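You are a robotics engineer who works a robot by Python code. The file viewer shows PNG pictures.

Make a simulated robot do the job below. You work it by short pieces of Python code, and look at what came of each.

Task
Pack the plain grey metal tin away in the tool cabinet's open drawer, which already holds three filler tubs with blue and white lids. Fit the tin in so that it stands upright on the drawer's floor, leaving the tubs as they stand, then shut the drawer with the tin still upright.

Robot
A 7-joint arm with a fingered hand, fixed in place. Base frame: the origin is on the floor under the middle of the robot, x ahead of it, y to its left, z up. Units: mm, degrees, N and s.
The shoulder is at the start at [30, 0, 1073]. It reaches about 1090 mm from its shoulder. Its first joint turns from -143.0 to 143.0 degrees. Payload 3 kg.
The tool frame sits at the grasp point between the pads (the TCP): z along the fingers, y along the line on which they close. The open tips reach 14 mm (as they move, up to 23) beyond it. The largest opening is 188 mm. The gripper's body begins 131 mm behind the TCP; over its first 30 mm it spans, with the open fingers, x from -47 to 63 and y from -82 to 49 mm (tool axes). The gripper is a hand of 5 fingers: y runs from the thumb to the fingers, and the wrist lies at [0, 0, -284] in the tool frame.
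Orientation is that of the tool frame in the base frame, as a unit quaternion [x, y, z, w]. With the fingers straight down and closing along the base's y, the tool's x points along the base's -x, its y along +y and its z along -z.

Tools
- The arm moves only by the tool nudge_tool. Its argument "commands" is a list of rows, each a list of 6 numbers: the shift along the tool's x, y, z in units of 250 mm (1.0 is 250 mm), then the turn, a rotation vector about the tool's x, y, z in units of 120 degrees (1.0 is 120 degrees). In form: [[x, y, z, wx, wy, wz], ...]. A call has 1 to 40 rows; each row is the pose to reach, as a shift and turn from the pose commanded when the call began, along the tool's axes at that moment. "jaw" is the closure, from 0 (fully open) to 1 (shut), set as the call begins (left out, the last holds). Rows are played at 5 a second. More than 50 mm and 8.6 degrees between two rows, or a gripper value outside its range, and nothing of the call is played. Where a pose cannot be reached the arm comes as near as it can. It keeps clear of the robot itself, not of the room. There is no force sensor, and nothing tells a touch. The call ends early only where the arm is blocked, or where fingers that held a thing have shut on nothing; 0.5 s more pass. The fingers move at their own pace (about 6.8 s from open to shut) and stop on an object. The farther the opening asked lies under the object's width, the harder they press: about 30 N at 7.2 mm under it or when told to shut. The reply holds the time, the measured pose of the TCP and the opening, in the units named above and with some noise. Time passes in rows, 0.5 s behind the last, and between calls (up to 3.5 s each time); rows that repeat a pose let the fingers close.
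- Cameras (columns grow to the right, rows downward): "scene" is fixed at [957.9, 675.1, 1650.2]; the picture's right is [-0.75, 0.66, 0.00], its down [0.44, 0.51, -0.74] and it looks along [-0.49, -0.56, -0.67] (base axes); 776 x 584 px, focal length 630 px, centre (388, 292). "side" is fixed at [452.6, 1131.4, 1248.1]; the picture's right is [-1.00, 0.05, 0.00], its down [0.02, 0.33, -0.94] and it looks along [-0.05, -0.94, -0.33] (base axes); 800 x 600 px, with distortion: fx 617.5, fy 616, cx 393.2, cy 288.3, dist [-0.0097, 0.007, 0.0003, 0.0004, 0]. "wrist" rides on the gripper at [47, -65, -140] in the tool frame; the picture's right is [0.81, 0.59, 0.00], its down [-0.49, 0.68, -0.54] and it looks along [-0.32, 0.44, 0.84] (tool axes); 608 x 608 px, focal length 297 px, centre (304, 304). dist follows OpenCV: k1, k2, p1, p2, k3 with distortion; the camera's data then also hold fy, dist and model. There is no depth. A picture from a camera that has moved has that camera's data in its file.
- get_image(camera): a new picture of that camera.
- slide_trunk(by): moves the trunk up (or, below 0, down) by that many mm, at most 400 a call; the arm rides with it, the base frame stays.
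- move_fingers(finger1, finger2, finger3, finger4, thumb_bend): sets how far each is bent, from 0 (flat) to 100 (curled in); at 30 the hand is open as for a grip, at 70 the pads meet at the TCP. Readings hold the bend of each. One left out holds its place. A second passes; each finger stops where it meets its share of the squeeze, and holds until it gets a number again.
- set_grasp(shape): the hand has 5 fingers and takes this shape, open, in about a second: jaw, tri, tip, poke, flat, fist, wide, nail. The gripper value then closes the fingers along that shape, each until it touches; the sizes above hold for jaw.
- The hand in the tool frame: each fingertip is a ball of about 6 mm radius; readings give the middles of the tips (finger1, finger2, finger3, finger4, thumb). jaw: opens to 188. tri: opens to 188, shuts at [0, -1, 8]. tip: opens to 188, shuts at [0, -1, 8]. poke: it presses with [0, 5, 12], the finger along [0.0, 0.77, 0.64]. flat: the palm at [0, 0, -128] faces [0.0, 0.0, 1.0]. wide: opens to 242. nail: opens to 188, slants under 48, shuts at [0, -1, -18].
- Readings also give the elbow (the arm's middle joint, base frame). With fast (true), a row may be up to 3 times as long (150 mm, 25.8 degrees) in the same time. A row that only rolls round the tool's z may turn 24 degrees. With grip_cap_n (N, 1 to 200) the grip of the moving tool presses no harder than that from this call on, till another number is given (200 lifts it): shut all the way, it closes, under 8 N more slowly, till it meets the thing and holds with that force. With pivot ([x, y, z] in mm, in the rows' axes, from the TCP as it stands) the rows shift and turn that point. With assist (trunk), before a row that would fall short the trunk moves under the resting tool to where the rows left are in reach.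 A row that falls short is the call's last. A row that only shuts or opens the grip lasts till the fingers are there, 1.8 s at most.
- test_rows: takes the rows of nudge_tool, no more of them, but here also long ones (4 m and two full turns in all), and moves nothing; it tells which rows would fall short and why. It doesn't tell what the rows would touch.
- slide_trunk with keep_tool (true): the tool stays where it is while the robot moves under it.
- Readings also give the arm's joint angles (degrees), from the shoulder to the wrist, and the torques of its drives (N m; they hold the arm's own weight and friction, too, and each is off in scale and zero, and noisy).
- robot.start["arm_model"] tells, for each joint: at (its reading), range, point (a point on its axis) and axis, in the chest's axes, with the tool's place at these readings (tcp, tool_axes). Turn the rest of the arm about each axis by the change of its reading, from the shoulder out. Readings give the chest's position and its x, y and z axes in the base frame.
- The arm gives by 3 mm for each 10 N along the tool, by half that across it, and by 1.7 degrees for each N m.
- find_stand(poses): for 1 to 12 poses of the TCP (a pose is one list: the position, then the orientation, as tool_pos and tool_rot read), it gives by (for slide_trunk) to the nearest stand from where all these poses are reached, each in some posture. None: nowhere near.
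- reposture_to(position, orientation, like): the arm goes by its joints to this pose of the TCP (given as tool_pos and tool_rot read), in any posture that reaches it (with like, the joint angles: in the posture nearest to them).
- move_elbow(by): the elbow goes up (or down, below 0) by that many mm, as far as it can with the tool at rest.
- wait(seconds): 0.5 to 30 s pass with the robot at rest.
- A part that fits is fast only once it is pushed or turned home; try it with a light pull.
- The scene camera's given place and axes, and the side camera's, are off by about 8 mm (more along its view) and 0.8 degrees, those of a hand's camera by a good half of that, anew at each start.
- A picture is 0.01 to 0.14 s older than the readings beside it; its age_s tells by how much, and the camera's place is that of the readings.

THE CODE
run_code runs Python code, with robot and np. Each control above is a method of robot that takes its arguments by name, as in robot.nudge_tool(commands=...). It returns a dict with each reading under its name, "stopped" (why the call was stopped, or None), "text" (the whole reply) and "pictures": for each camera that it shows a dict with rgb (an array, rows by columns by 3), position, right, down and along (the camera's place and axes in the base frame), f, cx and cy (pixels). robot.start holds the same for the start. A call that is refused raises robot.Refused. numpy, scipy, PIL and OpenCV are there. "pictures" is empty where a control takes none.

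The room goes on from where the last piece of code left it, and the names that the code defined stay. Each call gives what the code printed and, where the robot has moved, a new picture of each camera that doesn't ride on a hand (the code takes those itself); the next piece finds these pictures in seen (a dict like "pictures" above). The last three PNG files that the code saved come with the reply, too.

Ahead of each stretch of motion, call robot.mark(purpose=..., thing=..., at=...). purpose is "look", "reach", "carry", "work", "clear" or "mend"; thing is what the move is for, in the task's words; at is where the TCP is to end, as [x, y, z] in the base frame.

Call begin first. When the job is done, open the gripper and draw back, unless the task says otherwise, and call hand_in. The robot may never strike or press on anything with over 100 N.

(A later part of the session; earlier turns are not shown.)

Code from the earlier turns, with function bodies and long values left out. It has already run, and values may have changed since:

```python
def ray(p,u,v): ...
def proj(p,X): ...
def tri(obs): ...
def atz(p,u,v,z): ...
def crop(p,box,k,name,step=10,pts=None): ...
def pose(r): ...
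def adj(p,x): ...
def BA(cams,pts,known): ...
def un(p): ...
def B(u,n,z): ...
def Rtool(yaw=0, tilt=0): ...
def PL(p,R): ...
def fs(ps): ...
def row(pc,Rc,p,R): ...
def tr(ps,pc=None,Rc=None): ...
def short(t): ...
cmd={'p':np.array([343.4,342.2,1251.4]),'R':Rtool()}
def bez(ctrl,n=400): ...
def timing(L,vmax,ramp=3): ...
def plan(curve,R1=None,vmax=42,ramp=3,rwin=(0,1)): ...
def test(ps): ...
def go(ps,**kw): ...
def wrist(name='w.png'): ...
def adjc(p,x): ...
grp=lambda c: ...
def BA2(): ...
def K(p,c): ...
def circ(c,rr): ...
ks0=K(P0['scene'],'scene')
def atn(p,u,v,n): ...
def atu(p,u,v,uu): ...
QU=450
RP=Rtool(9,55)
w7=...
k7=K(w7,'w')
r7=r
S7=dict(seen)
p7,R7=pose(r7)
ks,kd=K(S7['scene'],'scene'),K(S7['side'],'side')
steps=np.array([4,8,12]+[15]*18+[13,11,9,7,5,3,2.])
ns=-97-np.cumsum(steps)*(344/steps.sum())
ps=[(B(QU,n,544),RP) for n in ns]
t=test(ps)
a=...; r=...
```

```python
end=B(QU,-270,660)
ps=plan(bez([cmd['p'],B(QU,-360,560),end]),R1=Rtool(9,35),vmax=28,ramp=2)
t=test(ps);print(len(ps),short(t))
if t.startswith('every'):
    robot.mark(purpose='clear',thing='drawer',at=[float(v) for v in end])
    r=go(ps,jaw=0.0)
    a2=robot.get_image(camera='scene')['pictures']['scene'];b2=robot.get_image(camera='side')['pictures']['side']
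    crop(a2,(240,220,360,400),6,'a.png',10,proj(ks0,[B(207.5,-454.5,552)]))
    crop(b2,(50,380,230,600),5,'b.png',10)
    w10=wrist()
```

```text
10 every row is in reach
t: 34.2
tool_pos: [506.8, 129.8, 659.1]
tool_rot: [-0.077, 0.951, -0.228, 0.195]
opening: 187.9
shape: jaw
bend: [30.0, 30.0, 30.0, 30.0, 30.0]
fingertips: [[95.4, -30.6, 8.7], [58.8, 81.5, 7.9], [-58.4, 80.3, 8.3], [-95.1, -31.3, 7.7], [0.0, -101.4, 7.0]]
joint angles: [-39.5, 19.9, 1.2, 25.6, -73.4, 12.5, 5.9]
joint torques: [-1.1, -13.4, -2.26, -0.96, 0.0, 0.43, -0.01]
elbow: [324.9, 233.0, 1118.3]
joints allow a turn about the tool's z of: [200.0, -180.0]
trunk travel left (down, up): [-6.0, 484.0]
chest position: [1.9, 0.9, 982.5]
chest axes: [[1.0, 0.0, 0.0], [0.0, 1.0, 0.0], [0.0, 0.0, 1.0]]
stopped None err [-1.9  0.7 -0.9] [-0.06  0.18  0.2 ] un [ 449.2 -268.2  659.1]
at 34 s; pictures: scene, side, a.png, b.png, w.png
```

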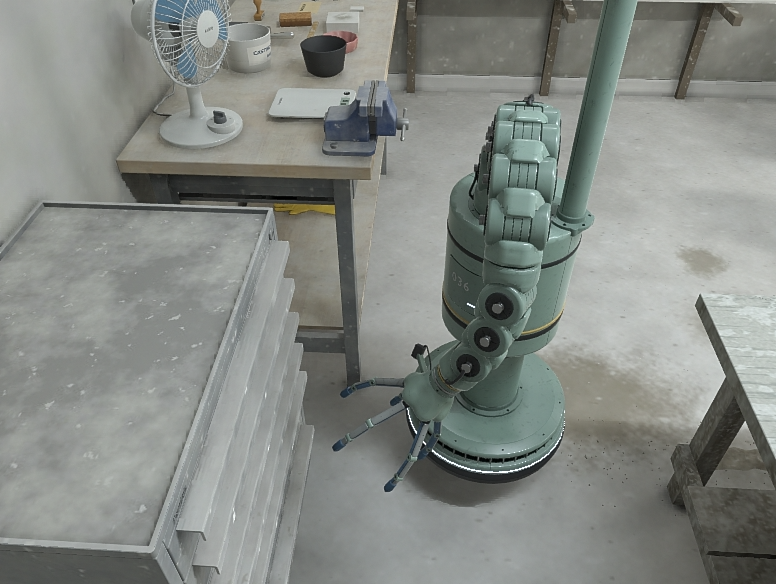

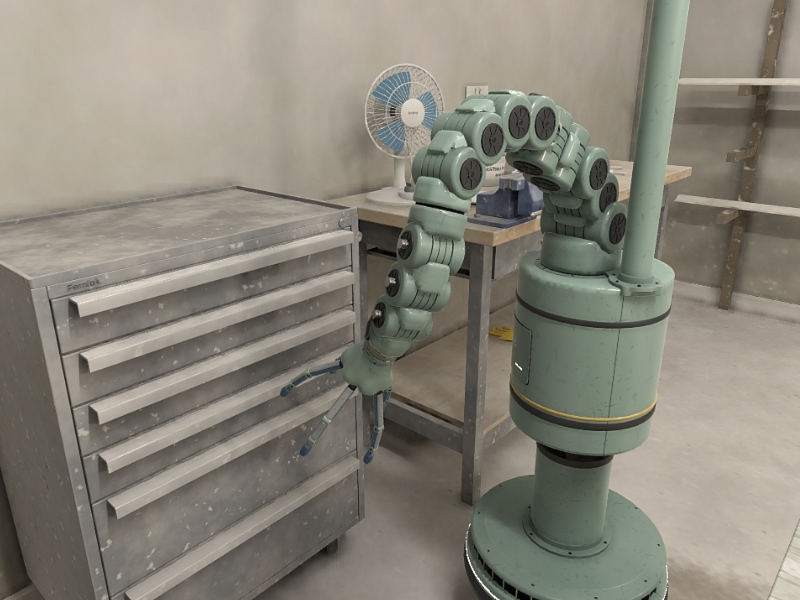

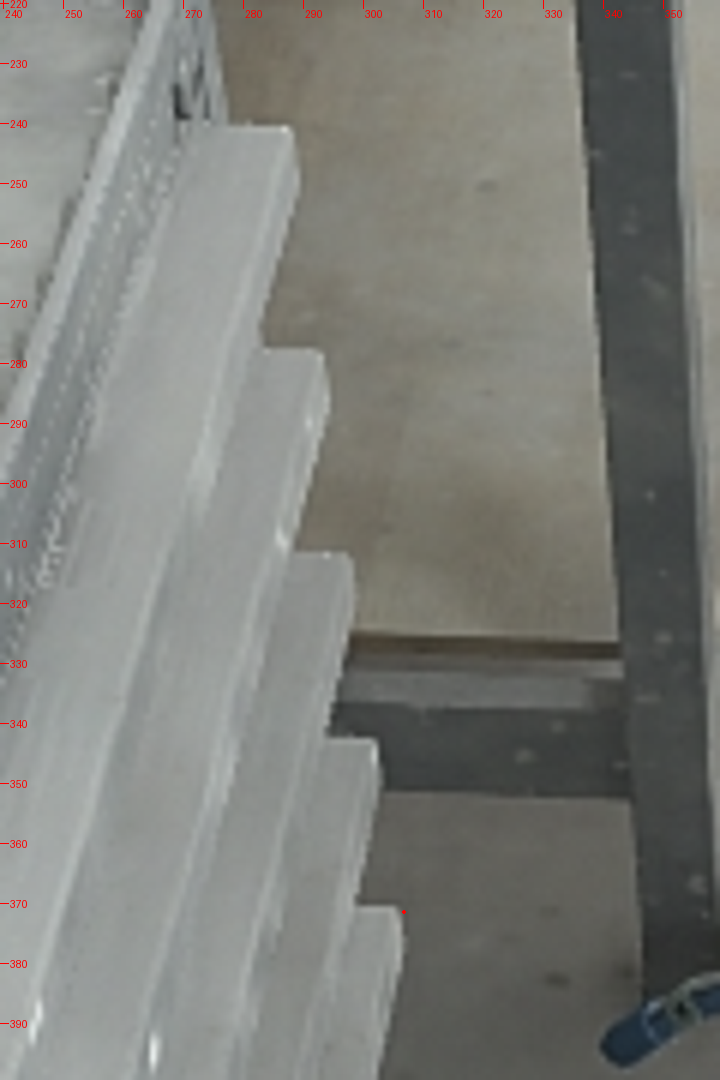

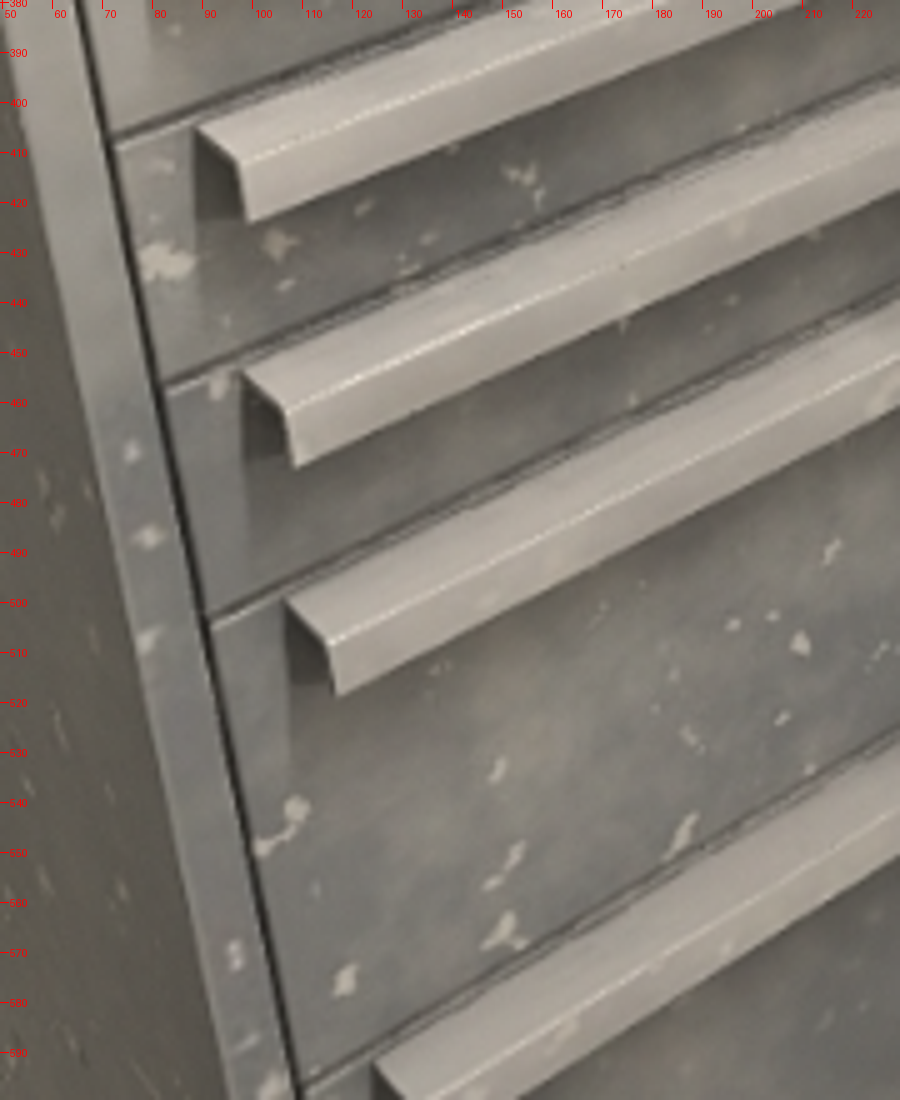

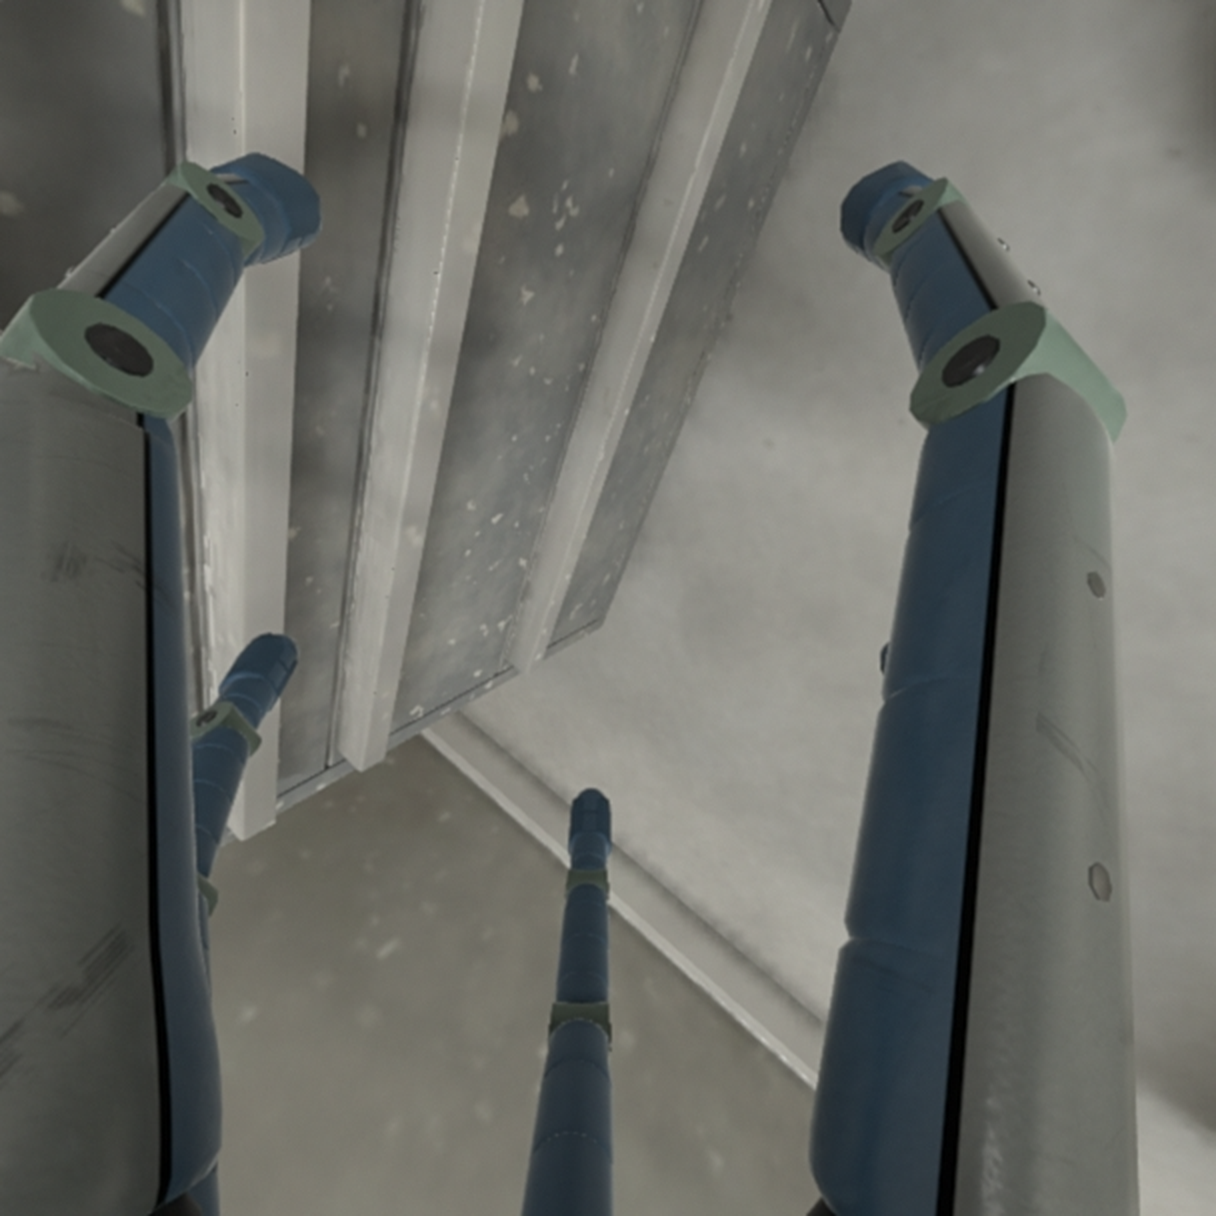

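Request:
hand_in()

```text
Handed in.
```

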